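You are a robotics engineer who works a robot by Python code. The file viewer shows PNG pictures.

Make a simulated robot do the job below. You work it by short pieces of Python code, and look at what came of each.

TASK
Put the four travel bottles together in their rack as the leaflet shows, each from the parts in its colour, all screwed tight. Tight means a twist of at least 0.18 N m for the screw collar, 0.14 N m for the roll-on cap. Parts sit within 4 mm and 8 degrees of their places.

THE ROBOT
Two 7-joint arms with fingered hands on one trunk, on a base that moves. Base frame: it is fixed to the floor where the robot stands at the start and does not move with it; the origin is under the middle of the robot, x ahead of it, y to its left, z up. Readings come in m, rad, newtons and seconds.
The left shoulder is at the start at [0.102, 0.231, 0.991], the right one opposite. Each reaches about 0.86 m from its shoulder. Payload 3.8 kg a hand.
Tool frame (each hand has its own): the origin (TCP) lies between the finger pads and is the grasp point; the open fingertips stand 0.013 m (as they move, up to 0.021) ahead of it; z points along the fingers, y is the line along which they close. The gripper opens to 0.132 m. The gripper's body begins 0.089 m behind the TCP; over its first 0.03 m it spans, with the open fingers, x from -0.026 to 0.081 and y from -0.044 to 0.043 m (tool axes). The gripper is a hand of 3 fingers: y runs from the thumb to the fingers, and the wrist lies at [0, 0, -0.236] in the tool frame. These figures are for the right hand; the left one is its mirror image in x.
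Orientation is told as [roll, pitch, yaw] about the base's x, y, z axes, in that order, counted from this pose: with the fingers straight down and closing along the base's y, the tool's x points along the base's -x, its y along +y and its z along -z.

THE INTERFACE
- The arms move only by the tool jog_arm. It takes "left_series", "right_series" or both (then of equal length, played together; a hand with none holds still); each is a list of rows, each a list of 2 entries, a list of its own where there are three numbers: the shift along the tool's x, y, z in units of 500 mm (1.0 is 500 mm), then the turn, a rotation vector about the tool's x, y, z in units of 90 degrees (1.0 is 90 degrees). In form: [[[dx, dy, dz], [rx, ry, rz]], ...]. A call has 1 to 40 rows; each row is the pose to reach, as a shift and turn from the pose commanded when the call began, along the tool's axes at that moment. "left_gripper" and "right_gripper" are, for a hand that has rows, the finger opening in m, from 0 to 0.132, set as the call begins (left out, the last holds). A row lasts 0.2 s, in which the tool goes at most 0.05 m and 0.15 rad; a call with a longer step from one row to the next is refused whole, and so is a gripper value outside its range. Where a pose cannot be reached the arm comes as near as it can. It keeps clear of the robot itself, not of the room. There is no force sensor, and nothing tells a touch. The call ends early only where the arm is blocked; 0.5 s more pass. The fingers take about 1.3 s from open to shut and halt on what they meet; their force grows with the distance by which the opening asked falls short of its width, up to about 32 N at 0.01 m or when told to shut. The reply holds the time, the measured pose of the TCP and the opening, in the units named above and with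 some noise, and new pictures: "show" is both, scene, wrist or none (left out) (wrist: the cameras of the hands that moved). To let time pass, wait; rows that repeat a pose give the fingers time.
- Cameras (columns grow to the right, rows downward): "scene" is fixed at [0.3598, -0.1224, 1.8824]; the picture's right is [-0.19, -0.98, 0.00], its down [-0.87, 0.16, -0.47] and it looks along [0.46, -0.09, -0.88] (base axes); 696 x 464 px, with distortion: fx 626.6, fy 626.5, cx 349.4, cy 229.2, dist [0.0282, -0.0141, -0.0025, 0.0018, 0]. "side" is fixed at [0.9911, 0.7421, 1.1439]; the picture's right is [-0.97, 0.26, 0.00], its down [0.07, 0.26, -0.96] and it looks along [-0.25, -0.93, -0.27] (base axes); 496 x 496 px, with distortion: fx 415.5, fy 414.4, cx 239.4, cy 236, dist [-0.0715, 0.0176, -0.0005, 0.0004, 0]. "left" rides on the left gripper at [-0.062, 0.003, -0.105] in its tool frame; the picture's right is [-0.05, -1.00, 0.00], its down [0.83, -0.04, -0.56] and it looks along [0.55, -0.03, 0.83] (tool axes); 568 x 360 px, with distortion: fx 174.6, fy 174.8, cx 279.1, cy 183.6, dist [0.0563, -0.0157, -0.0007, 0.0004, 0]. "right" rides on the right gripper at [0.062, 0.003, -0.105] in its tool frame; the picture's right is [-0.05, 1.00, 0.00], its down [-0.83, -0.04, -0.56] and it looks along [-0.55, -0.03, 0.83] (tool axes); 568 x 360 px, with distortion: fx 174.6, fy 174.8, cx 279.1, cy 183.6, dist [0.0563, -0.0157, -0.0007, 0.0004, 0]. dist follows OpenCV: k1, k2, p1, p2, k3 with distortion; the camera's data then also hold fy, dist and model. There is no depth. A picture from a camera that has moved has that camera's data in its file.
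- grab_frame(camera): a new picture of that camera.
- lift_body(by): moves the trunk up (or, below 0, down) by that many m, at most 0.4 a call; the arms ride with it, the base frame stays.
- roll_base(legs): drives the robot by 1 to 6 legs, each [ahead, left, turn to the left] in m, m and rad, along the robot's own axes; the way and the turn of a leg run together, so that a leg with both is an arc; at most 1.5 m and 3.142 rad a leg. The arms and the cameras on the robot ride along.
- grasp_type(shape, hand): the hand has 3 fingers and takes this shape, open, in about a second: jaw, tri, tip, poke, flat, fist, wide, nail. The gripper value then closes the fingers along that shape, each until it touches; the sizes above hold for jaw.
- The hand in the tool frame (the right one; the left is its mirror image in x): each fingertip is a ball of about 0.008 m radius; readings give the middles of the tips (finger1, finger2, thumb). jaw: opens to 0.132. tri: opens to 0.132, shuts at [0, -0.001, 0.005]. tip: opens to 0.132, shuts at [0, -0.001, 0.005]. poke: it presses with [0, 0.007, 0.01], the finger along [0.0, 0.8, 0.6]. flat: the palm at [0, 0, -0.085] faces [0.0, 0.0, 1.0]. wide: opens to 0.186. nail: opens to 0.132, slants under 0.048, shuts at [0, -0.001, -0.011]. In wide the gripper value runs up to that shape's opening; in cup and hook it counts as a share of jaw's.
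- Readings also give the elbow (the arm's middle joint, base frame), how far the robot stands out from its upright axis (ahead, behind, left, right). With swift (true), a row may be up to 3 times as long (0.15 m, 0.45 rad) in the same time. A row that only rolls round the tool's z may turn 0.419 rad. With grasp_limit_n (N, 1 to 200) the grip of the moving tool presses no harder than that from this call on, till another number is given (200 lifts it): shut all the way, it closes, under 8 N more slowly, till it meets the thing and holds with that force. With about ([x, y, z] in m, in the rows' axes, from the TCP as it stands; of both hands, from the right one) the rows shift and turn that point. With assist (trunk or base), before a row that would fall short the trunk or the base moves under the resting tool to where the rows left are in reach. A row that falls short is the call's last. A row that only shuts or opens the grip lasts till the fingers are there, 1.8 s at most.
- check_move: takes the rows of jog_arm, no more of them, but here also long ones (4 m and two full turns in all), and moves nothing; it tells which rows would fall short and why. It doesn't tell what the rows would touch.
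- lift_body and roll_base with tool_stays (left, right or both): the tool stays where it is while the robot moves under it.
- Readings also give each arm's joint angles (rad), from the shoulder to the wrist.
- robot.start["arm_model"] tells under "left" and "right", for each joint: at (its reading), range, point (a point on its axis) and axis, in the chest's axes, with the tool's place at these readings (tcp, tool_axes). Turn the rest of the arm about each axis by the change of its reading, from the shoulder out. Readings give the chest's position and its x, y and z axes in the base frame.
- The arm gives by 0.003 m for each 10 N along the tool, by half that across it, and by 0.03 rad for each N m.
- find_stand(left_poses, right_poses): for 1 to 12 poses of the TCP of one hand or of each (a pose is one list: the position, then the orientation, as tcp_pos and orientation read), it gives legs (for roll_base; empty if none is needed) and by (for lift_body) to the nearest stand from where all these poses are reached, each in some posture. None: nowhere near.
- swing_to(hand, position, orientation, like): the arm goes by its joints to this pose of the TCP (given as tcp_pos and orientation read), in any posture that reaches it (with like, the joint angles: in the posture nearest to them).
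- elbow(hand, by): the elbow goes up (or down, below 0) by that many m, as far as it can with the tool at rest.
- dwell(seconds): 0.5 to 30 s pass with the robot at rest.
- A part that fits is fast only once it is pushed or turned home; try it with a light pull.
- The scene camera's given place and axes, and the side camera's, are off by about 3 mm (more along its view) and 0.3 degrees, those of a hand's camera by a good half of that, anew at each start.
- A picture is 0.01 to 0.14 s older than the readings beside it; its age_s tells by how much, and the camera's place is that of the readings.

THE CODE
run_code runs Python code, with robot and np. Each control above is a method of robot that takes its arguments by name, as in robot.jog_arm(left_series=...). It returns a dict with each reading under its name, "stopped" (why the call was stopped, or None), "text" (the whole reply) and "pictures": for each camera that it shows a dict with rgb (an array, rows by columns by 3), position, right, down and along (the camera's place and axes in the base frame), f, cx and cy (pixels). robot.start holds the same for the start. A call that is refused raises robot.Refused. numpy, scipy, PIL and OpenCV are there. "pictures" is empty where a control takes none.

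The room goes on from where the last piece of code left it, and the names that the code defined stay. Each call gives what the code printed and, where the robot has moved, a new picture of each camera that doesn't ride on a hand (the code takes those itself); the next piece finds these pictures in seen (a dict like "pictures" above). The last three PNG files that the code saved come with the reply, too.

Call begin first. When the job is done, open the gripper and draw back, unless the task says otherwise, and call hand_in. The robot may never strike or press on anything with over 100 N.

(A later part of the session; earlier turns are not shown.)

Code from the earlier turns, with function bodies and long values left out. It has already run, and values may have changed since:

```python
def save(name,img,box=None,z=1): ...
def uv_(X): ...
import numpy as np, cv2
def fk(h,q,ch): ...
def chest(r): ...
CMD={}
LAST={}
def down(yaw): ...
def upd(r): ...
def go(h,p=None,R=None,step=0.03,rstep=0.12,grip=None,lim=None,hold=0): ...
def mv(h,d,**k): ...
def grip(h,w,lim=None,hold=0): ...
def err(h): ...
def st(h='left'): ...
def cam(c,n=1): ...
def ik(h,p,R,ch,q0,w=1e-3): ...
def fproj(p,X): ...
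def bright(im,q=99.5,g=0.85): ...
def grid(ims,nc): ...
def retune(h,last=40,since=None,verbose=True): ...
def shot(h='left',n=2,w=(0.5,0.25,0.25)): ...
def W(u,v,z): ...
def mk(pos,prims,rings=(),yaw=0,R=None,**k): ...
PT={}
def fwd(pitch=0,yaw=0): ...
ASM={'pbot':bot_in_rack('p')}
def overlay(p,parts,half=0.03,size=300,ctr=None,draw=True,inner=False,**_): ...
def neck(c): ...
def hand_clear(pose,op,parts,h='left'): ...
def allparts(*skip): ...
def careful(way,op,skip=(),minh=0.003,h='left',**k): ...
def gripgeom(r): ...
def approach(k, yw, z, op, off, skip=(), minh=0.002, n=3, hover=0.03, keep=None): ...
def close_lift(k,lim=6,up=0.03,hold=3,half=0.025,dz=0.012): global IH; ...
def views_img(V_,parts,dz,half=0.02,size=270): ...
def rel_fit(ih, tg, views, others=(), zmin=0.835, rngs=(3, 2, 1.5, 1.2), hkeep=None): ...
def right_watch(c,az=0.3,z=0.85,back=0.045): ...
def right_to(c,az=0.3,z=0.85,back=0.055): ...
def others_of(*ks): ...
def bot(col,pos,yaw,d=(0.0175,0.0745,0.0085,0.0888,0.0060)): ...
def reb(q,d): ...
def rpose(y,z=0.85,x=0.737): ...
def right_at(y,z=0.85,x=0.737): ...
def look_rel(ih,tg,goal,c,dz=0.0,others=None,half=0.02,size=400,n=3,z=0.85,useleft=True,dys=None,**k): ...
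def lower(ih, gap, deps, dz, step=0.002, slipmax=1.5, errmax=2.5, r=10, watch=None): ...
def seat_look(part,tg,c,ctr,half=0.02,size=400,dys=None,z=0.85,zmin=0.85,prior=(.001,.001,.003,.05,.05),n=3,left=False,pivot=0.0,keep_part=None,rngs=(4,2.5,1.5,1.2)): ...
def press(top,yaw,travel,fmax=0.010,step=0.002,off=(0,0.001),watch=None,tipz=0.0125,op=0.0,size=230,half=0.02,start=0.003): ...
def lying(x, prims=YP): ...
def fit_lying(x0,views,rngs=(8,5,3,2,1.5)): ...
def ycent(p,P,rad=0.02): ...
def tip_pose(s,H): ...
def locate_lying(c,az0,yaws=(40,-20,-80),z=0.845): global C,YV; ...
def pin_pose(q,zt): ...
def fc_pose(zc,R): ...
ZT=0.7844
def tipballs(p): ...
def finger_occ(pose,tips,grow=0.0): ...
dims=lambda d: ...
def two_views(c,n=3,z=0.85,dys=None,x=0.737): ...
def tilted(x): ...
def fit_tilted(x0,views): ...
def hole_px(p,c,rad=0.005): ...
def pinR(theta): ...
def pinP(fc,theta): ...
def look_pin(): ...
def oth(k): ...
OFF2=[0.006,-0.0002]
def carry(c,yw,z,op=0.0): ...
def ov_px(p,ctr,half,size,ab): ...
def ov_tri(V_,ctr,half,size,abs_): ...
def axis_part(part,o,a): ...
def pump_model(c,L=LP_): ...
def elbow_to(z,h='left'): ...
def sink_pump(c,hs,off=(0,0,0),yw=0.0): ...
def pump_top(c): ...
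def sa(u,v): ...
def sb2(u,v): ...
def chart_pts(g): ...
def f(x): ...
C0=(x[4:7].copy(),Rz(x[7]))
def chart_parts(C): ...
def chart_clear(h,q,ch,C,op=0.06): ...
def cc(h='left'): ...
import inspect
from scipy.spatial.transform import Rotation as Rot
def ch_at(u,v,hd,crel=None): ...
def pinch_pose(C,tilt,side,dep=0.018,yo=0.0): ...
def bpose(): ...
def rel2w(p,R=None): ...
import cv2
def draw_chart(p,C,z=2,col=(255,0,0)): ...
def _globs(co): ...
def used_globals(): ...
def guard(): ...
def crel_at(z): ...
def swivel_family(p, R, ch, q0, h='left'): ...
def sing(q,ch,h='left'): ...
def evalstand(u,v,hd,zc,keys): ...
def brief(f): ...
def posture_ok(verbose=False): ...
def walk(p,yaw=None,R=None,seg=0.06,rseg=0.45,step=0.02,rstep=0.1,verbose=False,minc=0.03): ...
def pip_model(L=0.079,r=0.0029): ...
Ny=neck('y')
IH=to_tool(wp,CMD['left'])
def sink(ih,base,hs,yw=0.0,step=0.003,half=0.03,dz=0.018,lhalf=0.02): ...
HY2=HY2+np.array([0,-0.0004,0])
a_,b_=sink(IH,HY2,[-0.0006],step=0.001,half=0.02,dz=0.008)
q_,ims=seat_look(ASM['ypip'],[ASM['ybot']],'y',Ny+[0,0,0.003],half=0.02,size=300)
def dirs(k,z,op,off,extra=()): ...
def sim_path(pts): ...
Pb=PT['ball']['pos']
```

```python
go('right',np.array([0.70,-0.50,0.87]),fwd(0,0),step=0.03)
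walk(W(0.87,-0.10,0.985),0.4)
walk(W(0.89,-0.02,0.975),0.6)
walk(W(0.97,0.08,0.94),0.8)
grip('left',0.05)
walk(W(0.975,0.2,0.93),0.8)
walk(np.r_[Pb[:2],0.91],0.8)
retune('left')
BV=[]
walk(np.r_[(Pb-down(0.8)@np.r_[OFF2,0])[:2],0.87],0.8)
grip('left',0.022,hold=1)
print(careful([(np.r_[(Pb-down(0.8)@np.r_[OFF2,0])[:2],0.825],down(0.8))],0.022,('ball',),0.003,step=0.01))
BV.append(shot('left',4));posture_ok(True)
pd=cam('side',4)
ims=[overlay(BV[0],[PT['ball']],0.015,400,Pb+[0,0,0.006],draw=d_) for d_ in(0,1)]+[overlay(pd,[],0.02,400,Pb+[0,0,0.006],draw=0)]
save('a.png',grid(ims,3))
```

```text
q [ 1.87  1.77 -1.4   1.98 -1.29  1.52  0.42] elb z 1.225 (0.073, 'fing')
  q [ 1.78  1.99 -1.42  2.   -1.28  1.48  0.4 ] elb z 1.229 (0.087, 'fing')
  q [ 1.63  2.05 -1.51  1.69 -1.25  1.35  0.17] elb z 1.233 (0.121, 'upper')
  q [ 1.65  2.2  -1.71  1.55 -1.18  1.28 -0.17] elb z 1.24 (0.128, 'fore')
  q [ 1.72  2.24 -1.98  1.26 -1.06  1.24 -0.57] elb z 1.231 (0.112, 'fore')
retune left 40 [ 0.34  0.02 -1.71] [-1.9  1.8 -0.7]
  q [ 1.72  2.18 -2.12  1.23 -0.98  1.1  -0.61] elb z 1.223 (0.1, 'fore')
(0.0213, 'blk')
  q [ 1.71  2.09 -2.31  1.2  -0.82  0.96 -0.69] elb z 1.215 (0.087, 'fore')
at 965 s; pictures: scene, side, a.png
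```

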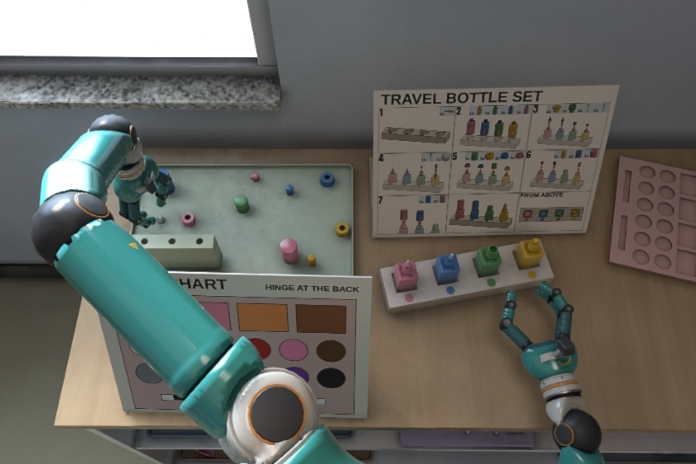

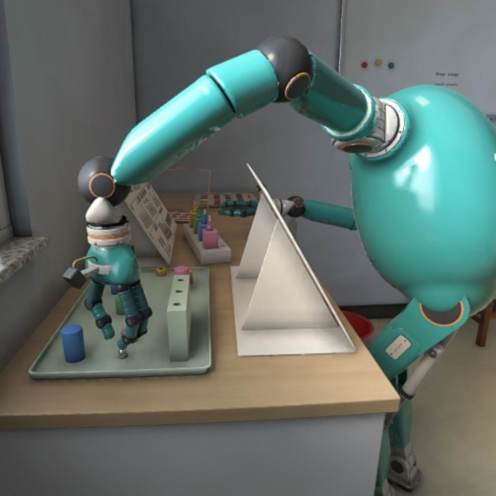

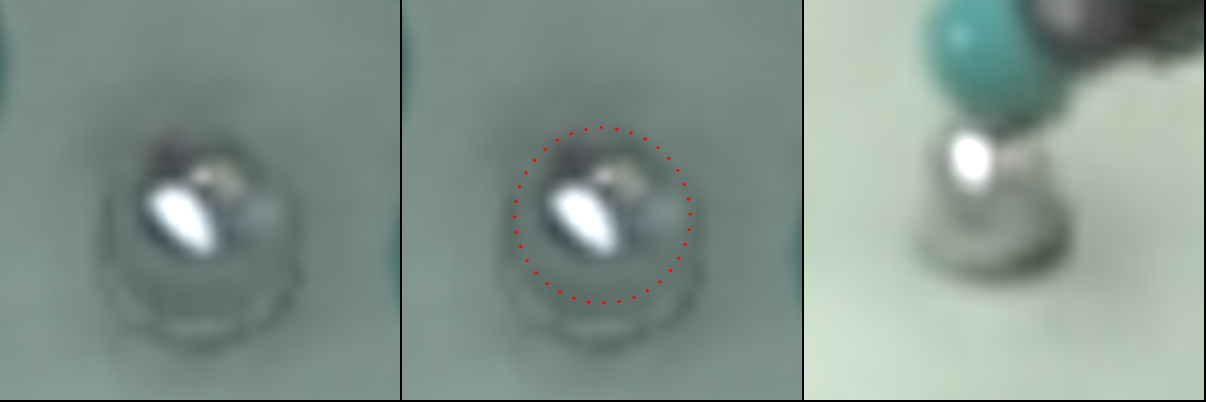

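```python
walk(np.r_[CMD['left'][0][:2],0.865],0.8)
walk(np.r_[(Pb-down(-0.75)@np.r_[OFF2,0])[:2],0.865],-0.75)
print(careful([(np.r_[CMD['left'][0][:2],0.822],down(-0.75))],0.022,('ball',),0.003,step=0.01))
BV.append(shot('left',4));posture_ok(True)
def stretch(im,lo=1,hi=93):
    a,b=np.percentile(im,[lo,hi]);return np.clip((im.astype(float)-a)/(b-a)*230,0,255).astype(np.uint8)
def ring_on(im,p,ctr,half,size,circles):
    # circles: (centre, radius, kind) drawn in the overlay's picture
    g=np.array([[0,0],[size,0],[0,size],[size,size],[size/2,size/2],[size/2,0],[0,size/2],[size,size/2],[size/2,size]],float)
    src=np.array([ov_px(p,ctr,half,size,ab) for ab in g]);Hm,_=cv2.findHomography(src,g)
    im=np.ascontiguousarray(im).copy()
    for c_,r_,kind in circles:
        t=np.linspace(0,2*np.pi,24,endpoint=False)
        if kind=='sph':
            d=c_-np.array(p['position']);d/=np.linalg.norm(d);e1=np.cross(d,[0.3,0.2,1]);e1/=np.linalg.norm(e1);e2=np.cross(d,e1)
        else: e1,e2=np.array([1.,0,0]),np.array([0,1.,0])
        X_=c_+r_*(np.outer(np.cos(t),e1)+np.outer(np.sin(t),e2))
        for q in cv2.perspectiveTransform(np.array(fproj(p,X_),float).reshape(-1,1,2),Hm).reshape(-1,2): cv2.circle(im,(int(round(q[0])),int(round(q[1]))),1,(255,0,0) if kind=='sph' else (255,255,0),-1)
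    return im
ctr_=Pb+[0,0,0.006]
Pb2=np.r_[(Pb-down(0.8)[:,0]*0.002)[:2],ZT]
cs=[(Pb2+[0,0,0.007],0.006,'sph'),(Pb2,0.0075,'c')]
ims=[stretch(overlay(v_,[],0.015,400,ctr_,draw=0)) for v_ in BV]
ims+=[ring_on(i_,v_,ctr_,0.015,400,cs) for i_,v_ in zip(ims,BV)]
save('a.png',grid(ims,2))
```

```text
q [ 1.68  2.17 -2.12  1.24 -0.95  1.08 -0.62] elb z 1.228 (0.099, 'fore')
  q [ 1.82  2.18 -2.18  1.24 -1.03  1.12 -2.13] elb z 1.219 (0.095, 'fore')
(0.0185, 'pcol')
  q [ 1.76  2.08 -2.34  1.21 -0.84  0.96 -2.21] elb z 1.215 (0.087, 'fore')
at 972 s; pictures: scene, side, a.png
```

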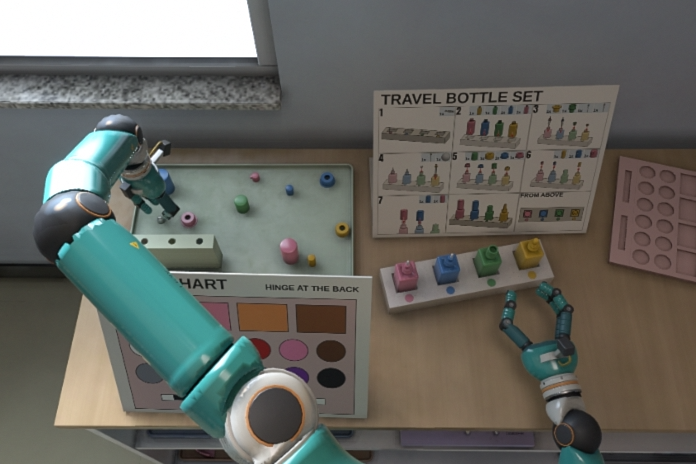

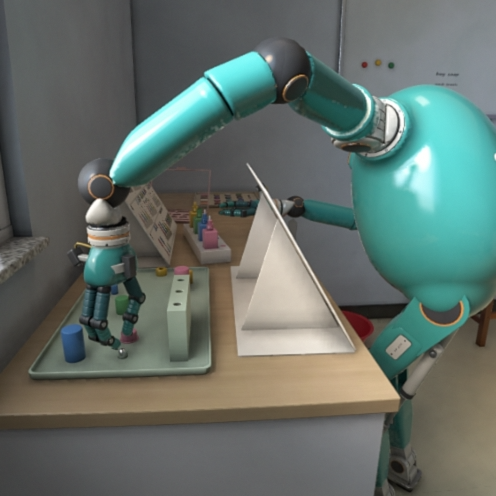

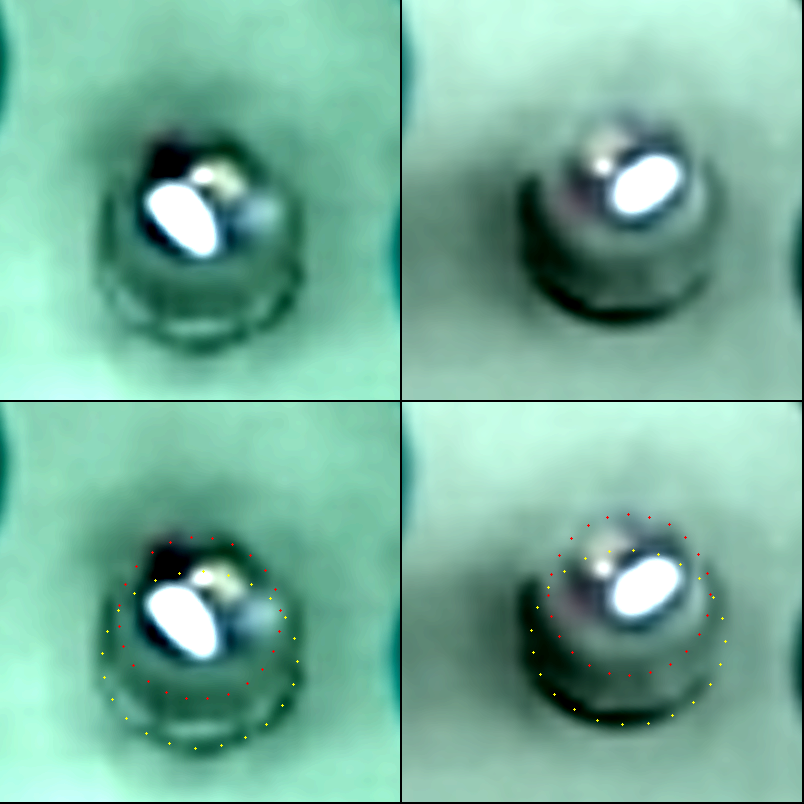

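```python
Pb2=np.r_[(Pb-down(0.8)[:,0]*0.0017)[:2],ZT]
Cb=Pb2+[0,0,0.0066]
def Rx(a): return Rot.from_rotvec([a,0,0]).as_matrix()
def Ry(a): return Rot.from_rotvec([0,a,0]).as_matrix()
Rb=down(-0.75)@Rx(-0.07)
print(Rb@np.array([0.012,0.012,0.0057]),Rb@np.array([0,-0.012,0.0037]))
mid_=Rb@np.array([0.006,0.0,0.0047])
pb_=np.r_[(Cb-mid_)[:2],ZT+0.0175]
go('left',pb_+[0,0,0.01],Rb,step=0.004,rstep=0.03);go('left',pb_,Rb,step=0.003);st('left')
grip('left',0.013,hold=2);print(LAST['r']['left_fingertips'])
v_=shot('left',4)
def tips_world(pose=None):
    pose=pose or CMD['left'];return [pose[0]+pose[1]@np.array(t) for t in LAST['r']['left_fingertips']]
cs=[(Cb,0.006,'sph'),(Pb2,0.0075,'c')]+[(t_,0.008,'sph') for t_ in tips_world(v_['pose'])]
i_=stretch(overlay(v_,[],0.02,500,Cb,draw=0),1,97)
save('a.png',grid([i_,ring_on(i_,v_,Cb,0.02,500,cs)],2))
```

```text
[-0.0003  0.0172 -0.0048] [-0.008  -0.0086 -0.0045]
left cmd [1.0236 0.1352 0.8019] ori [ 0.07  0.   -0.75] err mm [0.  0.3 0.1] mrad [-2. -2. -0.] open 0.0238 q [1.506, 2.042, -2.185, 1.288, -0.829, 0.808, -2.157] elb [0.7764, 0.1283, 1.2191]
[[-0.0123, 0.0139, 0.0035], [0.0115, 0.0133, 0.0051], [-0.0001, -0.0143, 0.0031]]
at 976 s; pictures: scene, side, a.png
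```

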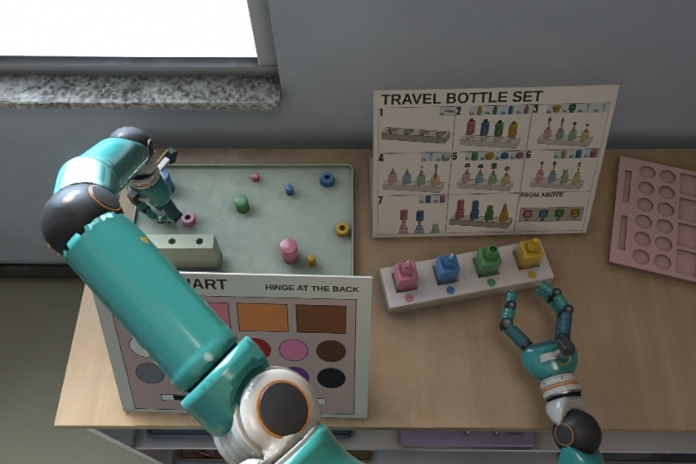

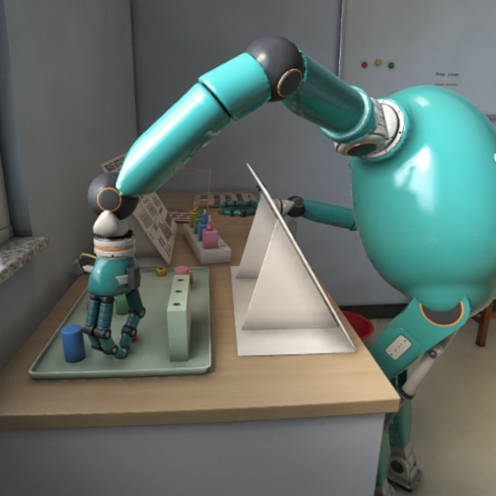

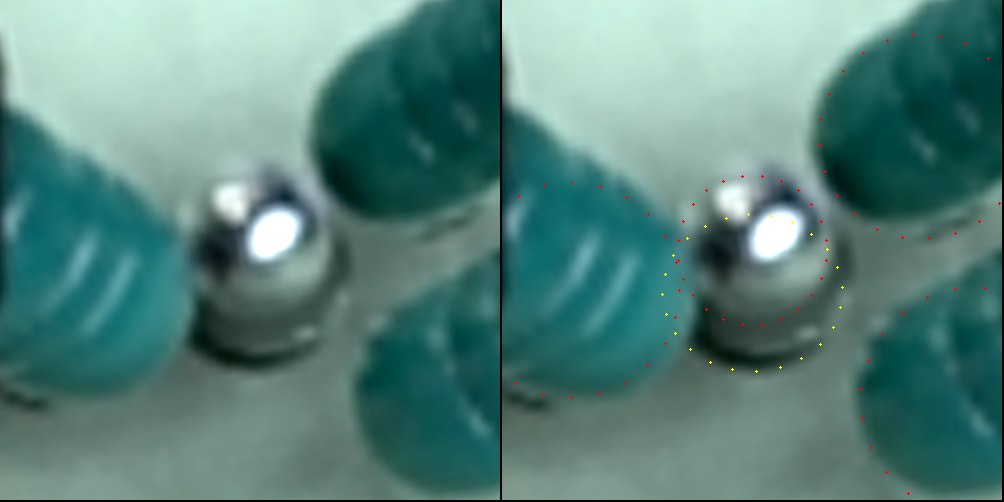

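```python
mv('left',[0,0,-0.0022],step=0.001,hold=1);st('left')
def lshot(pt_tool,half=0.02,size=300,n=2,s=True):
    v_=shot('left',n);c_=v_['pose'][0]+v_['pose'][1]@np.array(pt_tool);i_=overlay(v_,[],half,size,c_,draw=0)
    i_=np.ascontiguousarray(stretch(i_,1,98) if s else i_);cv2.drawMarker(i_,(size//2,size//2),(255,0,0),cv2.MARKER_CROSS,8,1);return i_
bt_=CMD['left'][1].T@(Cb-CMD['left'][0]);print(bt_)
ims=[lshot(bt_)]
grip('left',0.0,lim=2.5,hold=4);print(LAST['r']['left_fingertips'],LAST['r']['left_opening']);ims.append(lshot(bt_))
mv('left',[0,0,0.004],step=0.001,hold=1);ims.append(lshot(bt_))
upd(robot.dwell(seconds=5));print(LAST['r']['left_fingertips']);ims.append(lshot(bt_))
save('a.png',grid(ims,4))
```

```text
left cmd [1.0236 0.1352 0.7997] ori [ 0.07  0.   -0.75] err mm [ 0.8  1.  -0.8] mrad [-1. -3.  1.] open 0.0134 q [1.503, 2.037, -2.192, 1.285, -0.819, 0.801, -2.166] elb [0.778, 0.1295, 1.2189]
[ 0.006  -0.0003  0.0087]
[[-0.0123, 0.0069, 0.0041], [0.0119, 0.0101, 0.0063], [0.0006, -0.0117, 0.0041]] 0.0029
[[-0.0123, 0.0069, 0.0041], [0.0126, 0.0111, 0.0046], [-0.001, -0.0124, 0.004]]
at 985 s; pictures: scene, side, a.png
```

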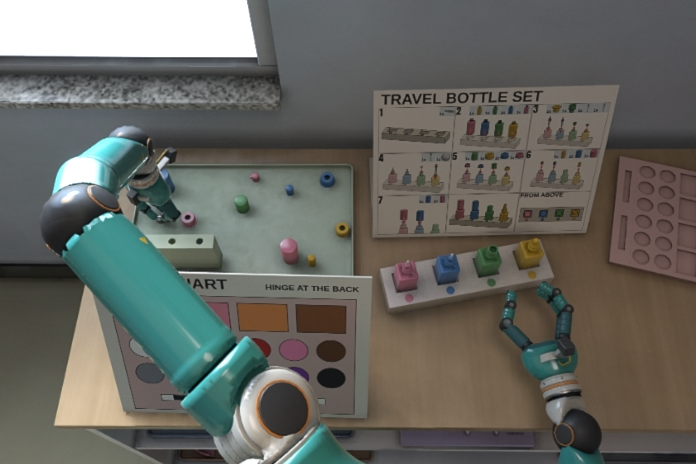

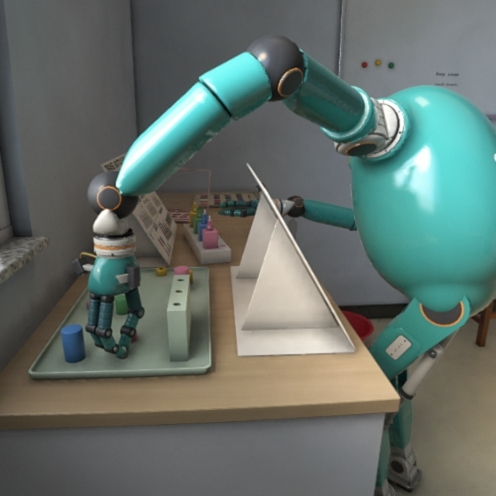

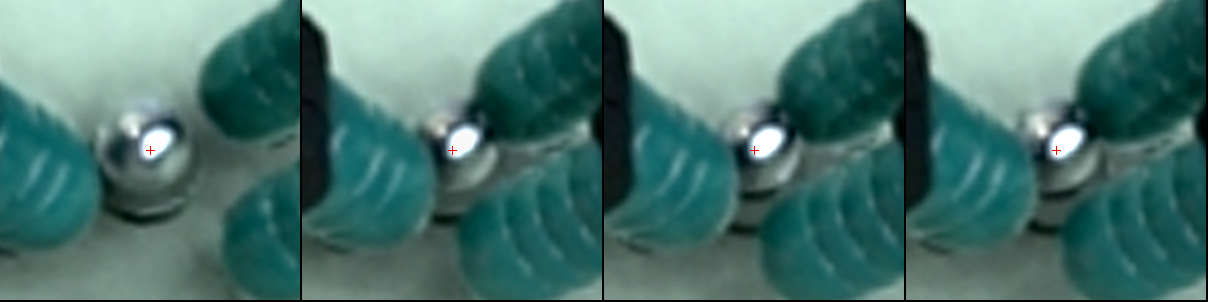

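```python
ims=[]
mv('left',[0,0,0.012],step=0.003,hold=1);ims.append(lshot(bt_,0.015))
upd(robot.dwell(seconds=20));print(LAST['r']['left_fingertips']);ims.append(lshot(bt_,0.015))
pd=cam('side',4);ims.append(overlay(pd,[],0.03,300,Cb+[0,0,0.012],draw=0))
save('a.png',grid(ims,3))
```

```text
[[-0.0123, 0.0069, 0.0041], [0.0126, 0.0111, 0.0046], [-0.001, -0.0124, 0.004]]
at 1006 s; pictures: scene, side, a.png
```

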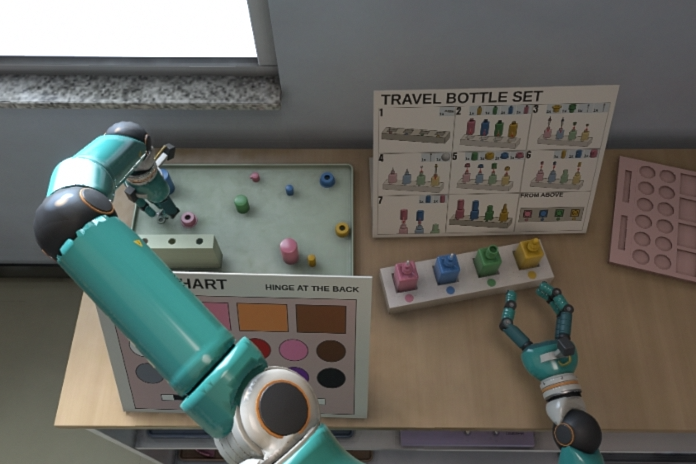

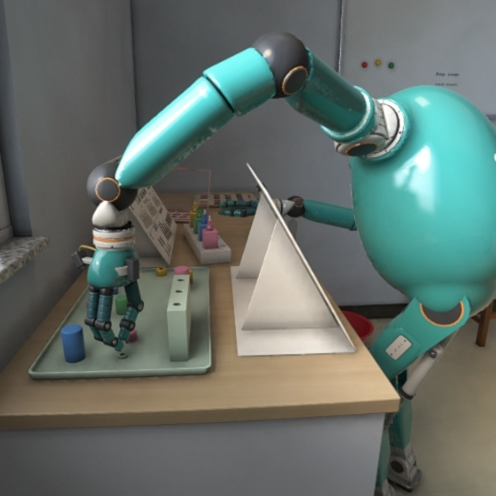

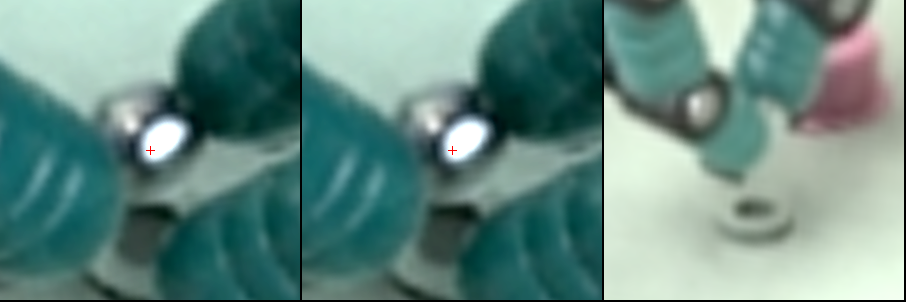

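```python
guard()
PT.pop('ball',None);PT['ring']=mk(Pb2,[('cyl',0.0075,0,0.003)])
RB=lambda y_:down(y_)@Rx(-0.07)
ims=[]
def wb(p,y_,**k):
    walk(p,R=RB(y_),step=0.015,rstep=0.08,**k);LAST['yaw']=y_
wb(np.r_[CMD['left'][0][:2],0.89],-0.75)
wb(W(0.975,0.2,0.90),-0.4);ims.append(lshot(bt_,0.015))
wb(W(0.96,0.06,0.92),0.0)
wb(W(0.89,-0.02,0.95),0.0);ims.append(lshot(bt_,0.015))
wb(W(0.86,-0.12,0.95),0.0)
Ng=neck('g');CUP=ASM['gins']['pos']+ASM['gins']['R'][:,2]*0.0195;print(CUP,CUP-Ng)
wb(np.r_[(CUP-RB(0)@bt_)[:2],0.95],0.0);ims.append(lshot(bt_,0.015))
retune('left')
wb(CUP+[0,0,0.016]-RB(0)@bt_,0.0);st('left')
V_=two_views('g',z=0.85)
Cw=CMD['left'][0]+CMD['left'][1]@bt_
ctr_=CUP+[0,0,0.006];cs=[(Cw,0.006,'sph'),(CUP,0.00875,'c')]
ims2=[overlay(v_,[],0.02,450,ctr_,draw=0) for v_ in V_]
ims2+=[ring_on(i_,v_,ctr_,0.02,450,cs) for i_,v_ in zip(ims2,V_)]
save('a.png',grid(ims,3));save('b.png',grid(ims2,2));print([v_['position'] for v_ in V_])
```

```text
q [ 1.48  2.21 -1.88  1.34 -1.02  1.07 -2.07] elb z 1.244 (0.117, 'fore')
  q [ 1.4   2.17 -1.58  1.61 -1.2   1.15 -1.3 ] elb z 1.251 (0.127, 'fore')
  q [ 1.42  1.98 -1.32  1.74 -1.31  1.36 -0.5 ] elb z 1.229 (0.115, 'upper')
  q [ 1.48  1.92 -1.18  1.99 -1.32  1.48 -0.15] elb z 1.224 (0.101, 'hand')
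  q [ 1.65  1.63 -1.23  1.96 -1.37  1.57  0.12] elb z 1.202 (0.081, 'hand')
[ 0.7876 -0.4585  0.8891] [-0.0005 -0.0002  0.0114]
  q [ 1.83  1.06 -1.28  1.43 -1.45  1.67  0.17] elb z 1.172 (0.065, 'upper')
retune left 40 [ 0.29 -0.17 -0.42] [ 1.2 -2.6  0.8]
left cmd [ 0.7936 -0.4588  0.9138] ori [0.07 0.   0.  ] err mm [-1.5 -0.1  0.5] mrad [ 3.  2. -0.] open 0.0034 q [2.197, 1.019, -2.016, 1.431, -1.079, 1.248, 0.061] elb [0.7862, -0.1954, 1.2499]
  q [ 2.2   1.02 -2.02  1.43 -1.08  1.25  0.06] elb z 1.25 (0.12, 'upper')
  q [ 2.2   1.02 -2.02  1.43 -1.08  1.25  0.06] elb z 1.25 (0.12, 'upper')
left cmd [ 0.7936 -0.4588  0.9138] ori [0.07 0.   0.  ] err mm [-1.5 -0.1  0.5] mrad [ 3.  2. -0.] open 0.0034 q [2.197, 1.019, -2.016, 1.431, -1.079, 1.248, 0.061] elb [0.7862, -0.1954, 1.2499]
[array([ 0.6285, -0.5405,  0.9122]), array([ 0.6286, -0.3901,  0.9127])]
at 1030 s; pictures: scene, side, a.png, b.png
```

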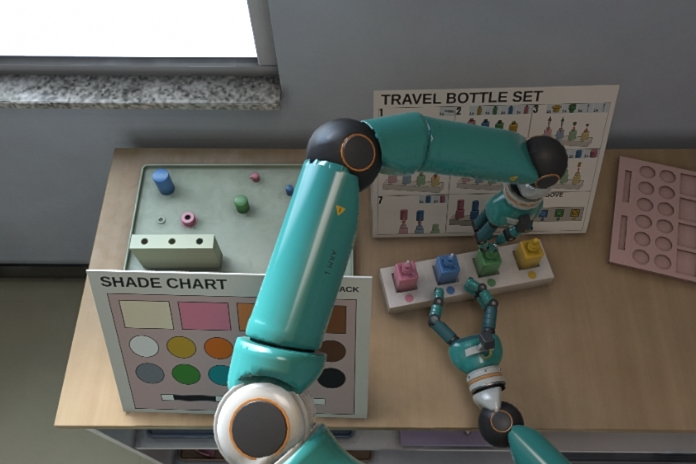

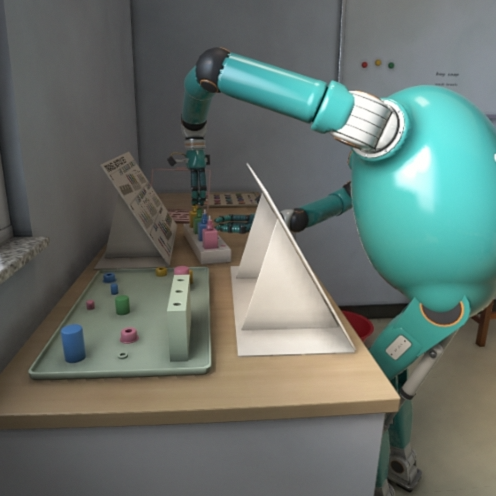

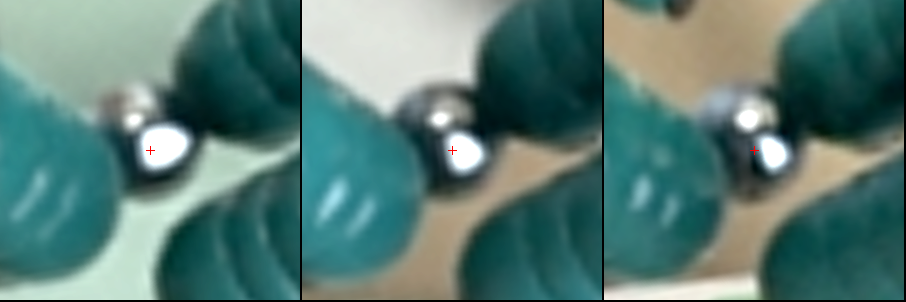

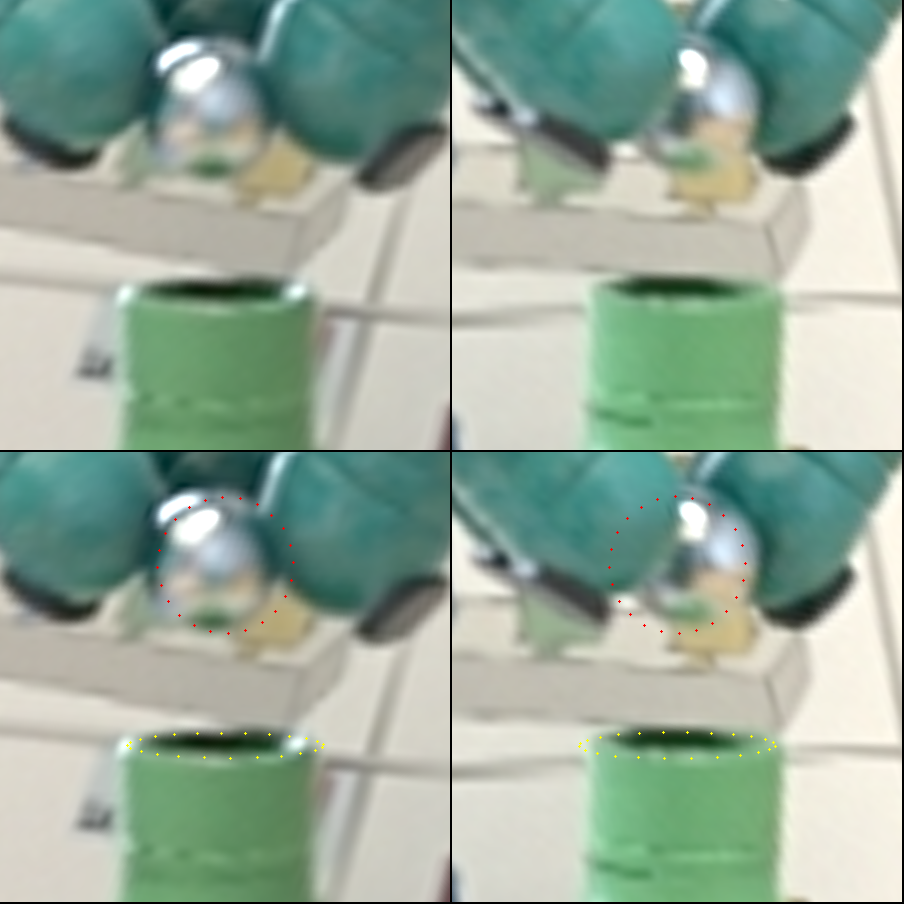

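```python
b_=ov_tri(V_,ctr_,0.02,450,[(208,108),(240,106)])[0];c_=ov_tri(V_,ctr_,0.02,450,[(216,291),(233,291)])[0];print((b_-c_)*1000,(c_-CUP)*1000)
mv('left',np.r_[(c_-b_)[:2],-0.007],step=0.002)
V_=two_views('g',z=0.85)
ims2=[overlay(v_,[],0.016,400,CUP+[0,0,0.003],draw=0) for v_ in V_]
save('b.png',grid(ims2,2));print([v_['position'] for v_ in V_])
```

```text
[-1.4973 -0.0055 16.2981] [-1.7602 -0.0131  0.2961]
[array([ 0.6286, -0.3901,  0.9125]), array([ 0.6288, -0.5399,  0.9128])]
at 1032 s; pictures: scene, side, b.png
```

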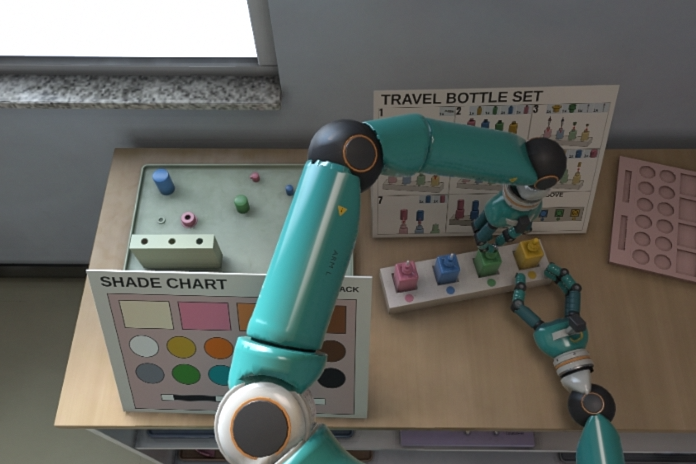

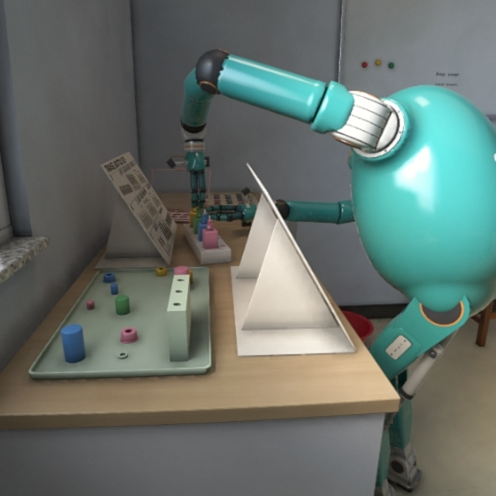

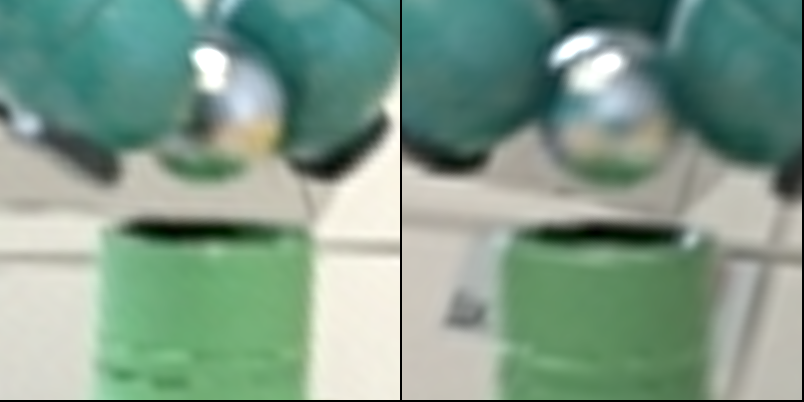

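```python
ims=[];ims2=[]
mv('left',[0,0.0003,-0.003],step=0.001)
for dz_ in(-0.002,-0.001,-0.001):
    mv('left',[0,0,dz_],step=0.001);print(err('left')[0].round(1),LAST['r']['left_fingertips'])
    ims.append(overlay(shot('right',2),[],0.018,360,CUP+[0,0,0.002],draw=0));ims2.append(lshot(bt_,0.018,360))
save('b.png',grid(ims+ims2,3))
```

```text
[ 1.  -0.6  0.4] [[-0.0123, 0.0069, 0.0041], [0.0111, 0.0096, 0.006], [-0.001, -0.0124, 0.004]]
[-0.5  0.1 -0.4] [[-0.0123, 0.0069, 0.0041], [0.0111, 0.0096, 0.006], [-0.001, -0.0124, 0.004]]
[-0.4  0.3 -0.3] [[-0.0123, 0.0069, 0.0041], [0.0111, 0.0096, 0.006], [-0.001, -0.0124, 0.004]]
at 1035 s; pictures: scene, side, b.png
```

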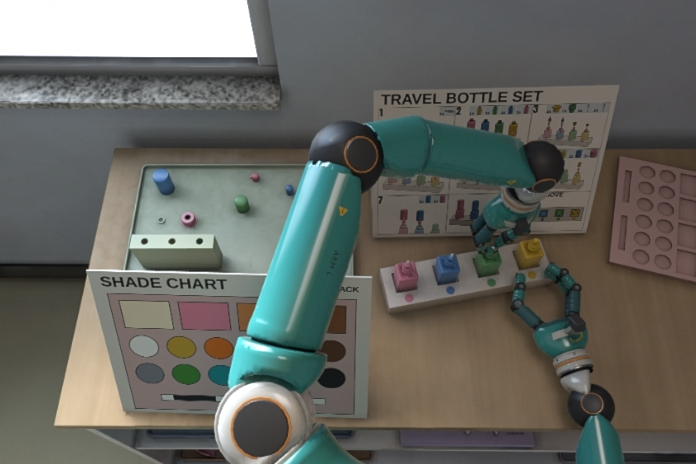

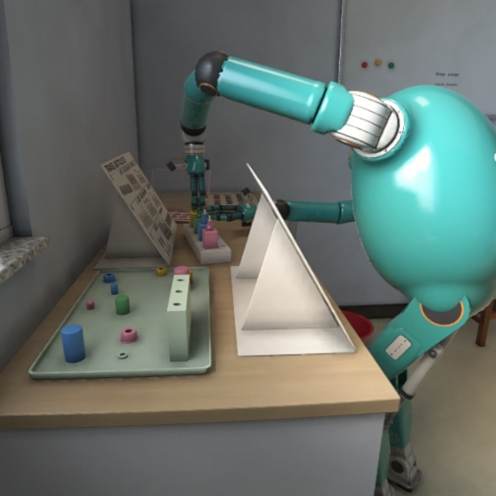

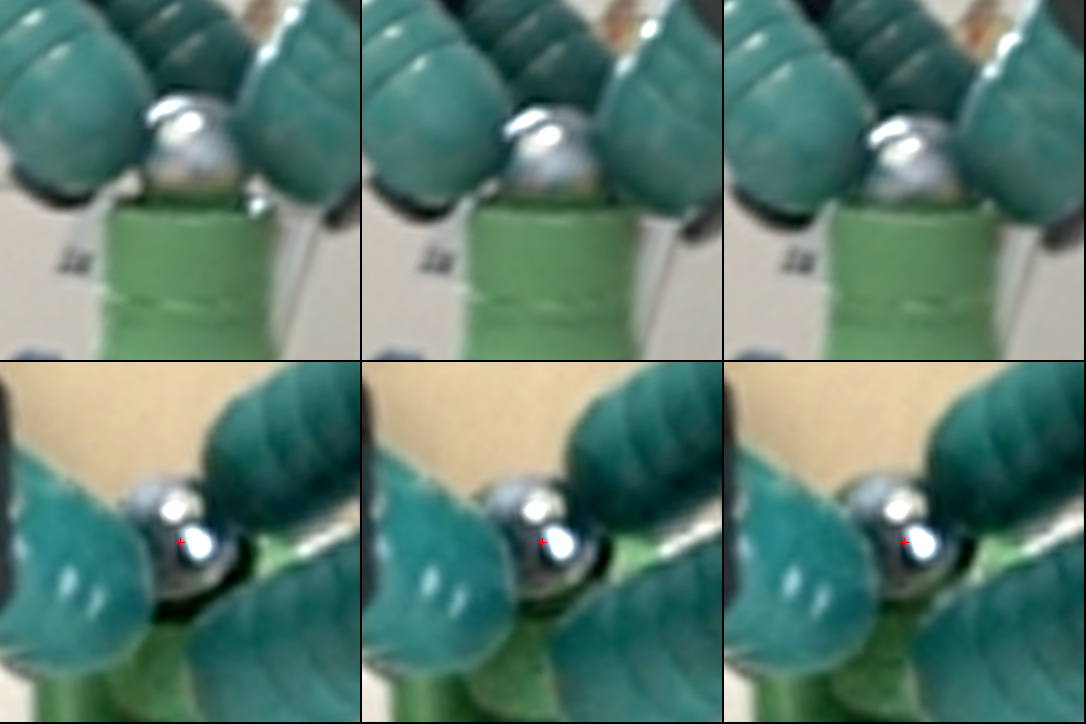

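```python
grip('left',0.014,hold=3)
ims=[overlay(shot('right',2),[],0.018,360,CUP+[0,0,0.002],draw=0)]
mv('left',[0,0,0.02],step=0.004,hold=2)
ims.append(overlay(shot('right',3),[],0.018,360,CUP+[0,0,0.002],draw=0));ims.append(overlay(shot('left',3),[],0.018,360,CUP+[0,0,0.002],draw=0))
save('b.png',grid(ims,3))
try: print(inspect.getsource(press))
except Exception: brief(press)
```

```text
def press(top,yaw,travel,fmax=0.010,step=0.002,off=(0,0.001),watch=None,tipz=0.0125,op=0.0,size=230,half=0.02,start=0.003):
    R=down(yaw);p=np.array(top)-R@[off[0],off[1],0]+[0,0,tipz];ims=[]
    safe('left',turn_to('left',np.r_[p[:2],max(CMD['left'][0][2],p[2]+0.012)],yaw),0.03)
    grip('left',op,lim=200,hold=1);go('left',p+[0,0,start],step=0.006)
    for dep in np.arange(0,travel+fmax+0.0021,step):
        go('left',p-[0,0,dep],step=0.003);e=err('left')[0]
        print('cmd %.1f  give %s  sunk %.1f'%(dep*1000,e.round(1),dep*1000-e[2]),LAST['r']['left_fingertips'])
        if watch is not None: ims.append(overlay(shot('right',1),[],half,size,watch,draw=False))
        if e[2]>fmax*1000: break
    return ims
at 1038 s; pictures: scene, side, b.png
```

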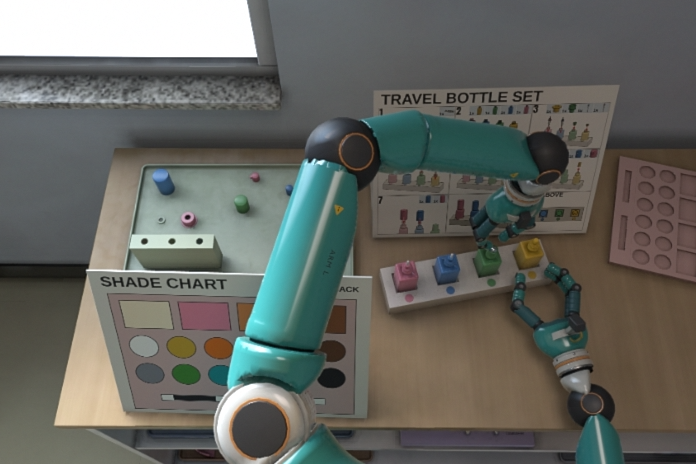

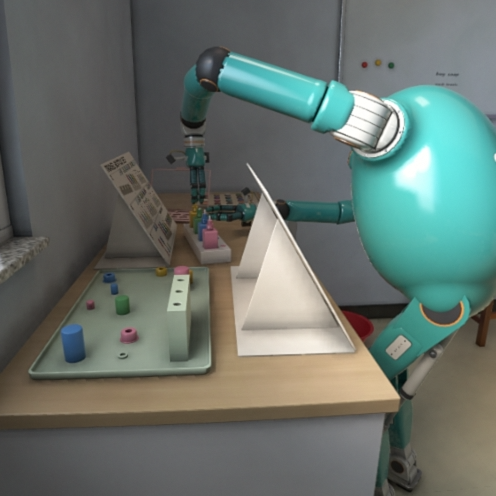

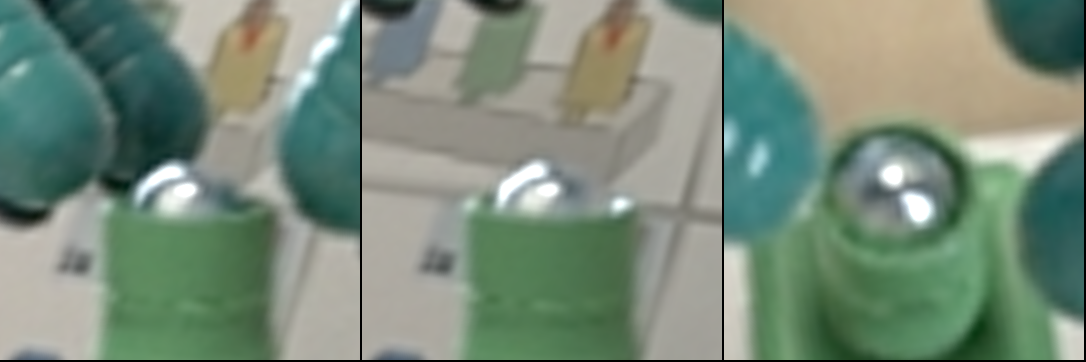

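```python
ref_=shot('right',3)
BT=np.r_[CUP[:2]+[-0.0005,0],CUP[2]+0.0046]
ims=press(BT,0.0,0.003,fmax=0.004,off=(0,-0.003),watch=CUP+[0,0,0.002],tipz=0.011,size=300,half=0.018)
mv('left',[0,0,0.025],step=0.004,hold=1)
ims=[overlay(ref_,[],0.018,300,CUP+[0,0,0.002],draw=0)]+ims+[overlay(shot('right',3),[],0.018,300,CUP+[0,0,0.002],draw=0)]
while len(ims)%4: ims.append(ims[-1])
save('b.png',grid(ims,4))
```

```text
cmd 0.0  give [0.2 0.5 0.7]  sunk -0.7 [[-0.0119, 0.0004, 0.0034], [0.0126, -0.0004, 0.0031], [0.0004, 0.0012, 0.0013]]
cmd 2.0  give [ 0.6 -1.3  0.4]  sunk 1.6 [[-0.0113, 0.0002, 0.0041], [0.0121, 0.0003, 0.0039], [0.0004, 0.0012, 0.0013]]
cmd 4.0  give [ 0.9 -0.   1.5]  sunk 2.5 [[-0.0118, 0.0001, 0.0035], [0.0115, 0.001, 0.003], [0.0004, 0.0012, 0.0013]]
cmd 6.0  give [ 0.9 -0.1  3.2]  sunk 2.8 [[-0.0121, -0.0008, 0.0033], [0.0123, 0.0001, 0.0027], [0.0004, 0.0012, 0.0013]]
cmd 8.0  give [-1.3 -0.6  3.8]  sunk 4.2 [[-0.0121, -0.0008, 0.0033], [0.0123, 0.0001, 0.0027], [0.0001, 0.0015, 0.0007]]
at 1048 s; pictures: scene, side, b.png
```

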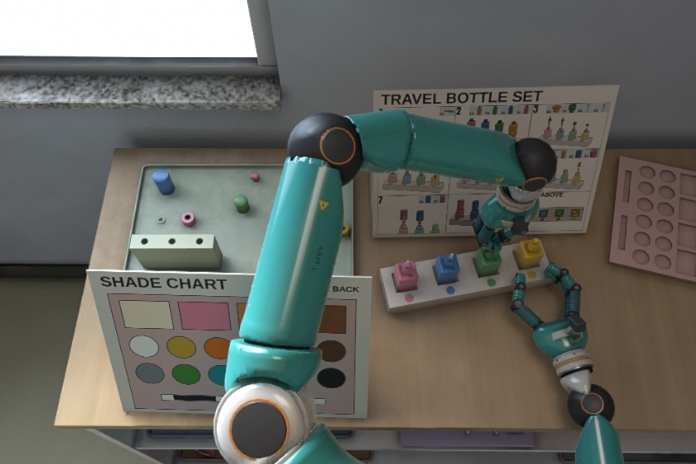

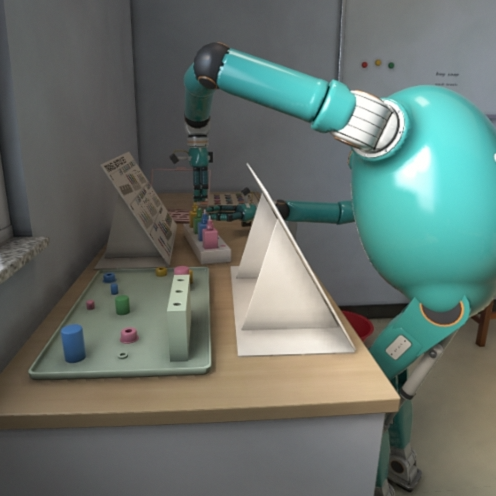

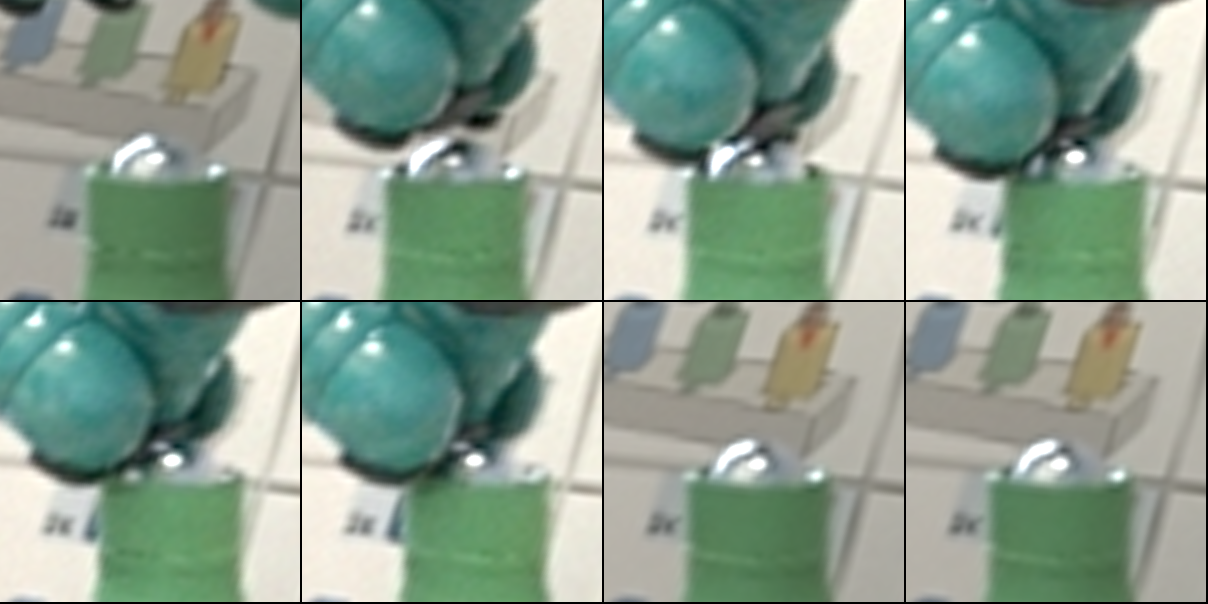

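```python
guard()
ASM['ball']=mk(CUP+[0,0,0.0],[('cyl',0.005,0,0.0043)])
for k_,c_ in dict(gcap='g',pcol='p',bcol='b',ycol='y',phead='p',bhead='b',ybulb='y',pcap='p',bcap='b').items():
    print(k_,np.round(PT[k_]['pos'],4),[(p_[0],)+tuple(np.round(np.array(p_[1:],float)*1000,1)) for p_ in PT[k_]['prims']],PT[k_]['rings'])
    PT[k_]['col']=c_*len(PT[k_]['prims'])
print(gripgeom(0.0132),gripgeom(0.0122),gripgeom(0.0159))
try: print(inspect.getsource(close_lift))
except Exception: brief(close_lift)
gg=gripgeom(0.0132)
print([d_ for d_ in dirs('gcap',ZT+0.026,0.036,(0,gg[1])) if d_[0]%45==0])
```

```text
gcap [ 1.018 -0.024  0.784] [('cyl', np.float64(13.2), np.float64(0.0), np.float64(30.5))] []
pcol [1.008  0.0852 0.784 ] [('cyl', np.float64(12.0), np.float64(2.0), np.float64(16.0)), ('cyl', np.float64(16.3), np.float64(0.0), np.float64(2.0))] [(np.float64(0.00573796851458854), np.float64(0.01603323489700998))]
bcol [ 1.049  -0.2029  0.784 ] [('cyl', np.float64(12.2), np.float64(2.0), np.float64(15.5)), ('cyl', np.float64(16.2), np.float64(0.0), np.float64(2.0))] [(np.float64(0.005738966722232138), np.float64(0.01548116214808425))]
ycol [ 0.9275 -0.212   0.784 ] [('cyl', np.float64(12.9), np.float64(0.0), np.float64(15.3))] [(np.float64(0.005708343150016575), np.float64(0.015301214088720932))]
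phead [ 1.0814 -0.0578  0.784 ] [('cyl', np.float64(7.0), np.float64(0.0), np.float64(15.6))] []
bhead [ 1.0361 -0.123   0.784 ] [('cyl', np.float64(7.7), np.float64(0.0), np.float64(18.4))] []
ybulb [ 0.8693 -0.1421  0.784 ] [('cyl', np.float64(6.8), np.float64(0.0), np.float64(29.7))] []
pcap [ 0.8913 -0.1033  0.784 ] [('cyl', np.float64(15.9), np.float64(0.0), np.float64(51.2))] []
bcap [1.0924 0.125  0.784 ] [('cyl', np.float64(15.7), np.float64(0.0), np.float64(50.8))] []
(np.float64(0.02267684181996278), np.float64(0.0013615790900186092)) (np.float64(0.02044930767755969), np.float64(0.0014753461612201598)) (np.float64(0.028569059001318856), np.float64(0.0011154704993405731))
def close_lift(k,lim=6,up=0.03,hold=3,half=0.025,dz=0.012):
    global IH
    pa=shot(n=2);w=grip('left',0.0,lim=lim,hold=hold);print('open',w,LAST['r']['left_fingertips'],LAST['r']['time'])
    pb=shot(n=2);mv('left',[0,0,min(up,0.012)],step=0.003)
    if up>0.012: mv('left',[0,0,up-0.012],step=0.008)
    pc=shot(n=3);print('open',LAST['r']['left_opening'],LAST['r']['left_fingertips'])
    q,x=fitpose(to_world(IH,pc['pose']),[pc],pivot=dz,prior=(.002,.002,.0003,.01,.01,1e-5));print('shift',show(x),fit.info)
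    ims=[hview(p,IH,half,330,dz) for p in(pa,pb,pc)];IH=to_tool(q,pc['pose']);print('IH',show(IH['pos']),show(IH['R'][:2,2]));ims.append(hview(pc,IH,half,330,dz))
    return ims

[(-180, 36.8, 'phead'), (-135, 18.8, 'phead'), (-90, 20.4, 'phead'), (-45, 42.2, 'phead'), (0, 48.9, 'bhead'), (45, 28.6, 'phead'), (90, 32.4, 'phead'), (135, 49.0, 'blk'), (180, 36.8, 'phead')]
at 1048 s; pictures: none, as the robot has not moved
```

```python
go('right',np.array([0.70,-0.50,0.87]),fwd(0,0),step=0.03)
grip('left',0.038,lim=200)
walk(np.r_[CMD['left'][0][:2],0.96],0.0)
walk(W(0.87,-0.10,0.965),0.0)
walk(W(0.90,-0.02,0.96),0.0)
walk(np.r_[PT['gcap']['pos'][:2],0.90],0.0)
IH,p2_,q2_=approach('gcap',0.0,ZT+0.026,0.036,np.array([0,gg[1]]))
posture_ok(True)
ims=close_lift('gcap',lim=12,up=0.03,dz=0.022)
save('a.png',grid(ims,4))
```

```text
q [ 2.26  1.12 -1.96  1.53 -1.1   1.27  0.1 ] elb z 1.268 (0.13, 'upper')
  q [ 2.39  1.74 -2.06  1.99 -1.29  1.37 -0.  ] elb z 1.255 (0.086, 'hand')
  q [ 2.35  1.97 -2.03  1.97 -1.35  1.45 -0.21] elb z 1.222 (0.112, 'hand')
  q [ 2.22  2.09 -2.21  1.44 -1.3   1.31 -0.91] elb z 1.203 (0.105, 'fore')
clear (0.0595, 'phead')
hover [ 0.33 -0.04] ([53], 0.22)
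clear (0.0488, 'phead')
in tool [ 0.63  1.84 26.16] ([50], 0.17) err [ 0.4 -0.2 -0.2]
  q [ 1.96  1.91 -2.36  1.4  -1.08  0.94 -0.98] elb z 1.214 (0.101, 'fore')
open 0.0193 [[-0.0125, 0.0176, 0.0043], [0.0131, 0.0178, 0.0049], [0.0007, -0.0175, 0.0043]] 1068.2
open 0.019 [[-0.0125, 0.0176, 0.0043], [0.0124, 0.0161, 0.0052], [0.0007, -0.0175, 0.0043]]
shift [-0.87  0.5  -0.03  1.81 -0.58  0.  ] ([23], 0.16)
IH [ 0.85  1.9  26.19] [ 1.64 -2.75]
at 1070 s; pictures: scene, side, a.png
```

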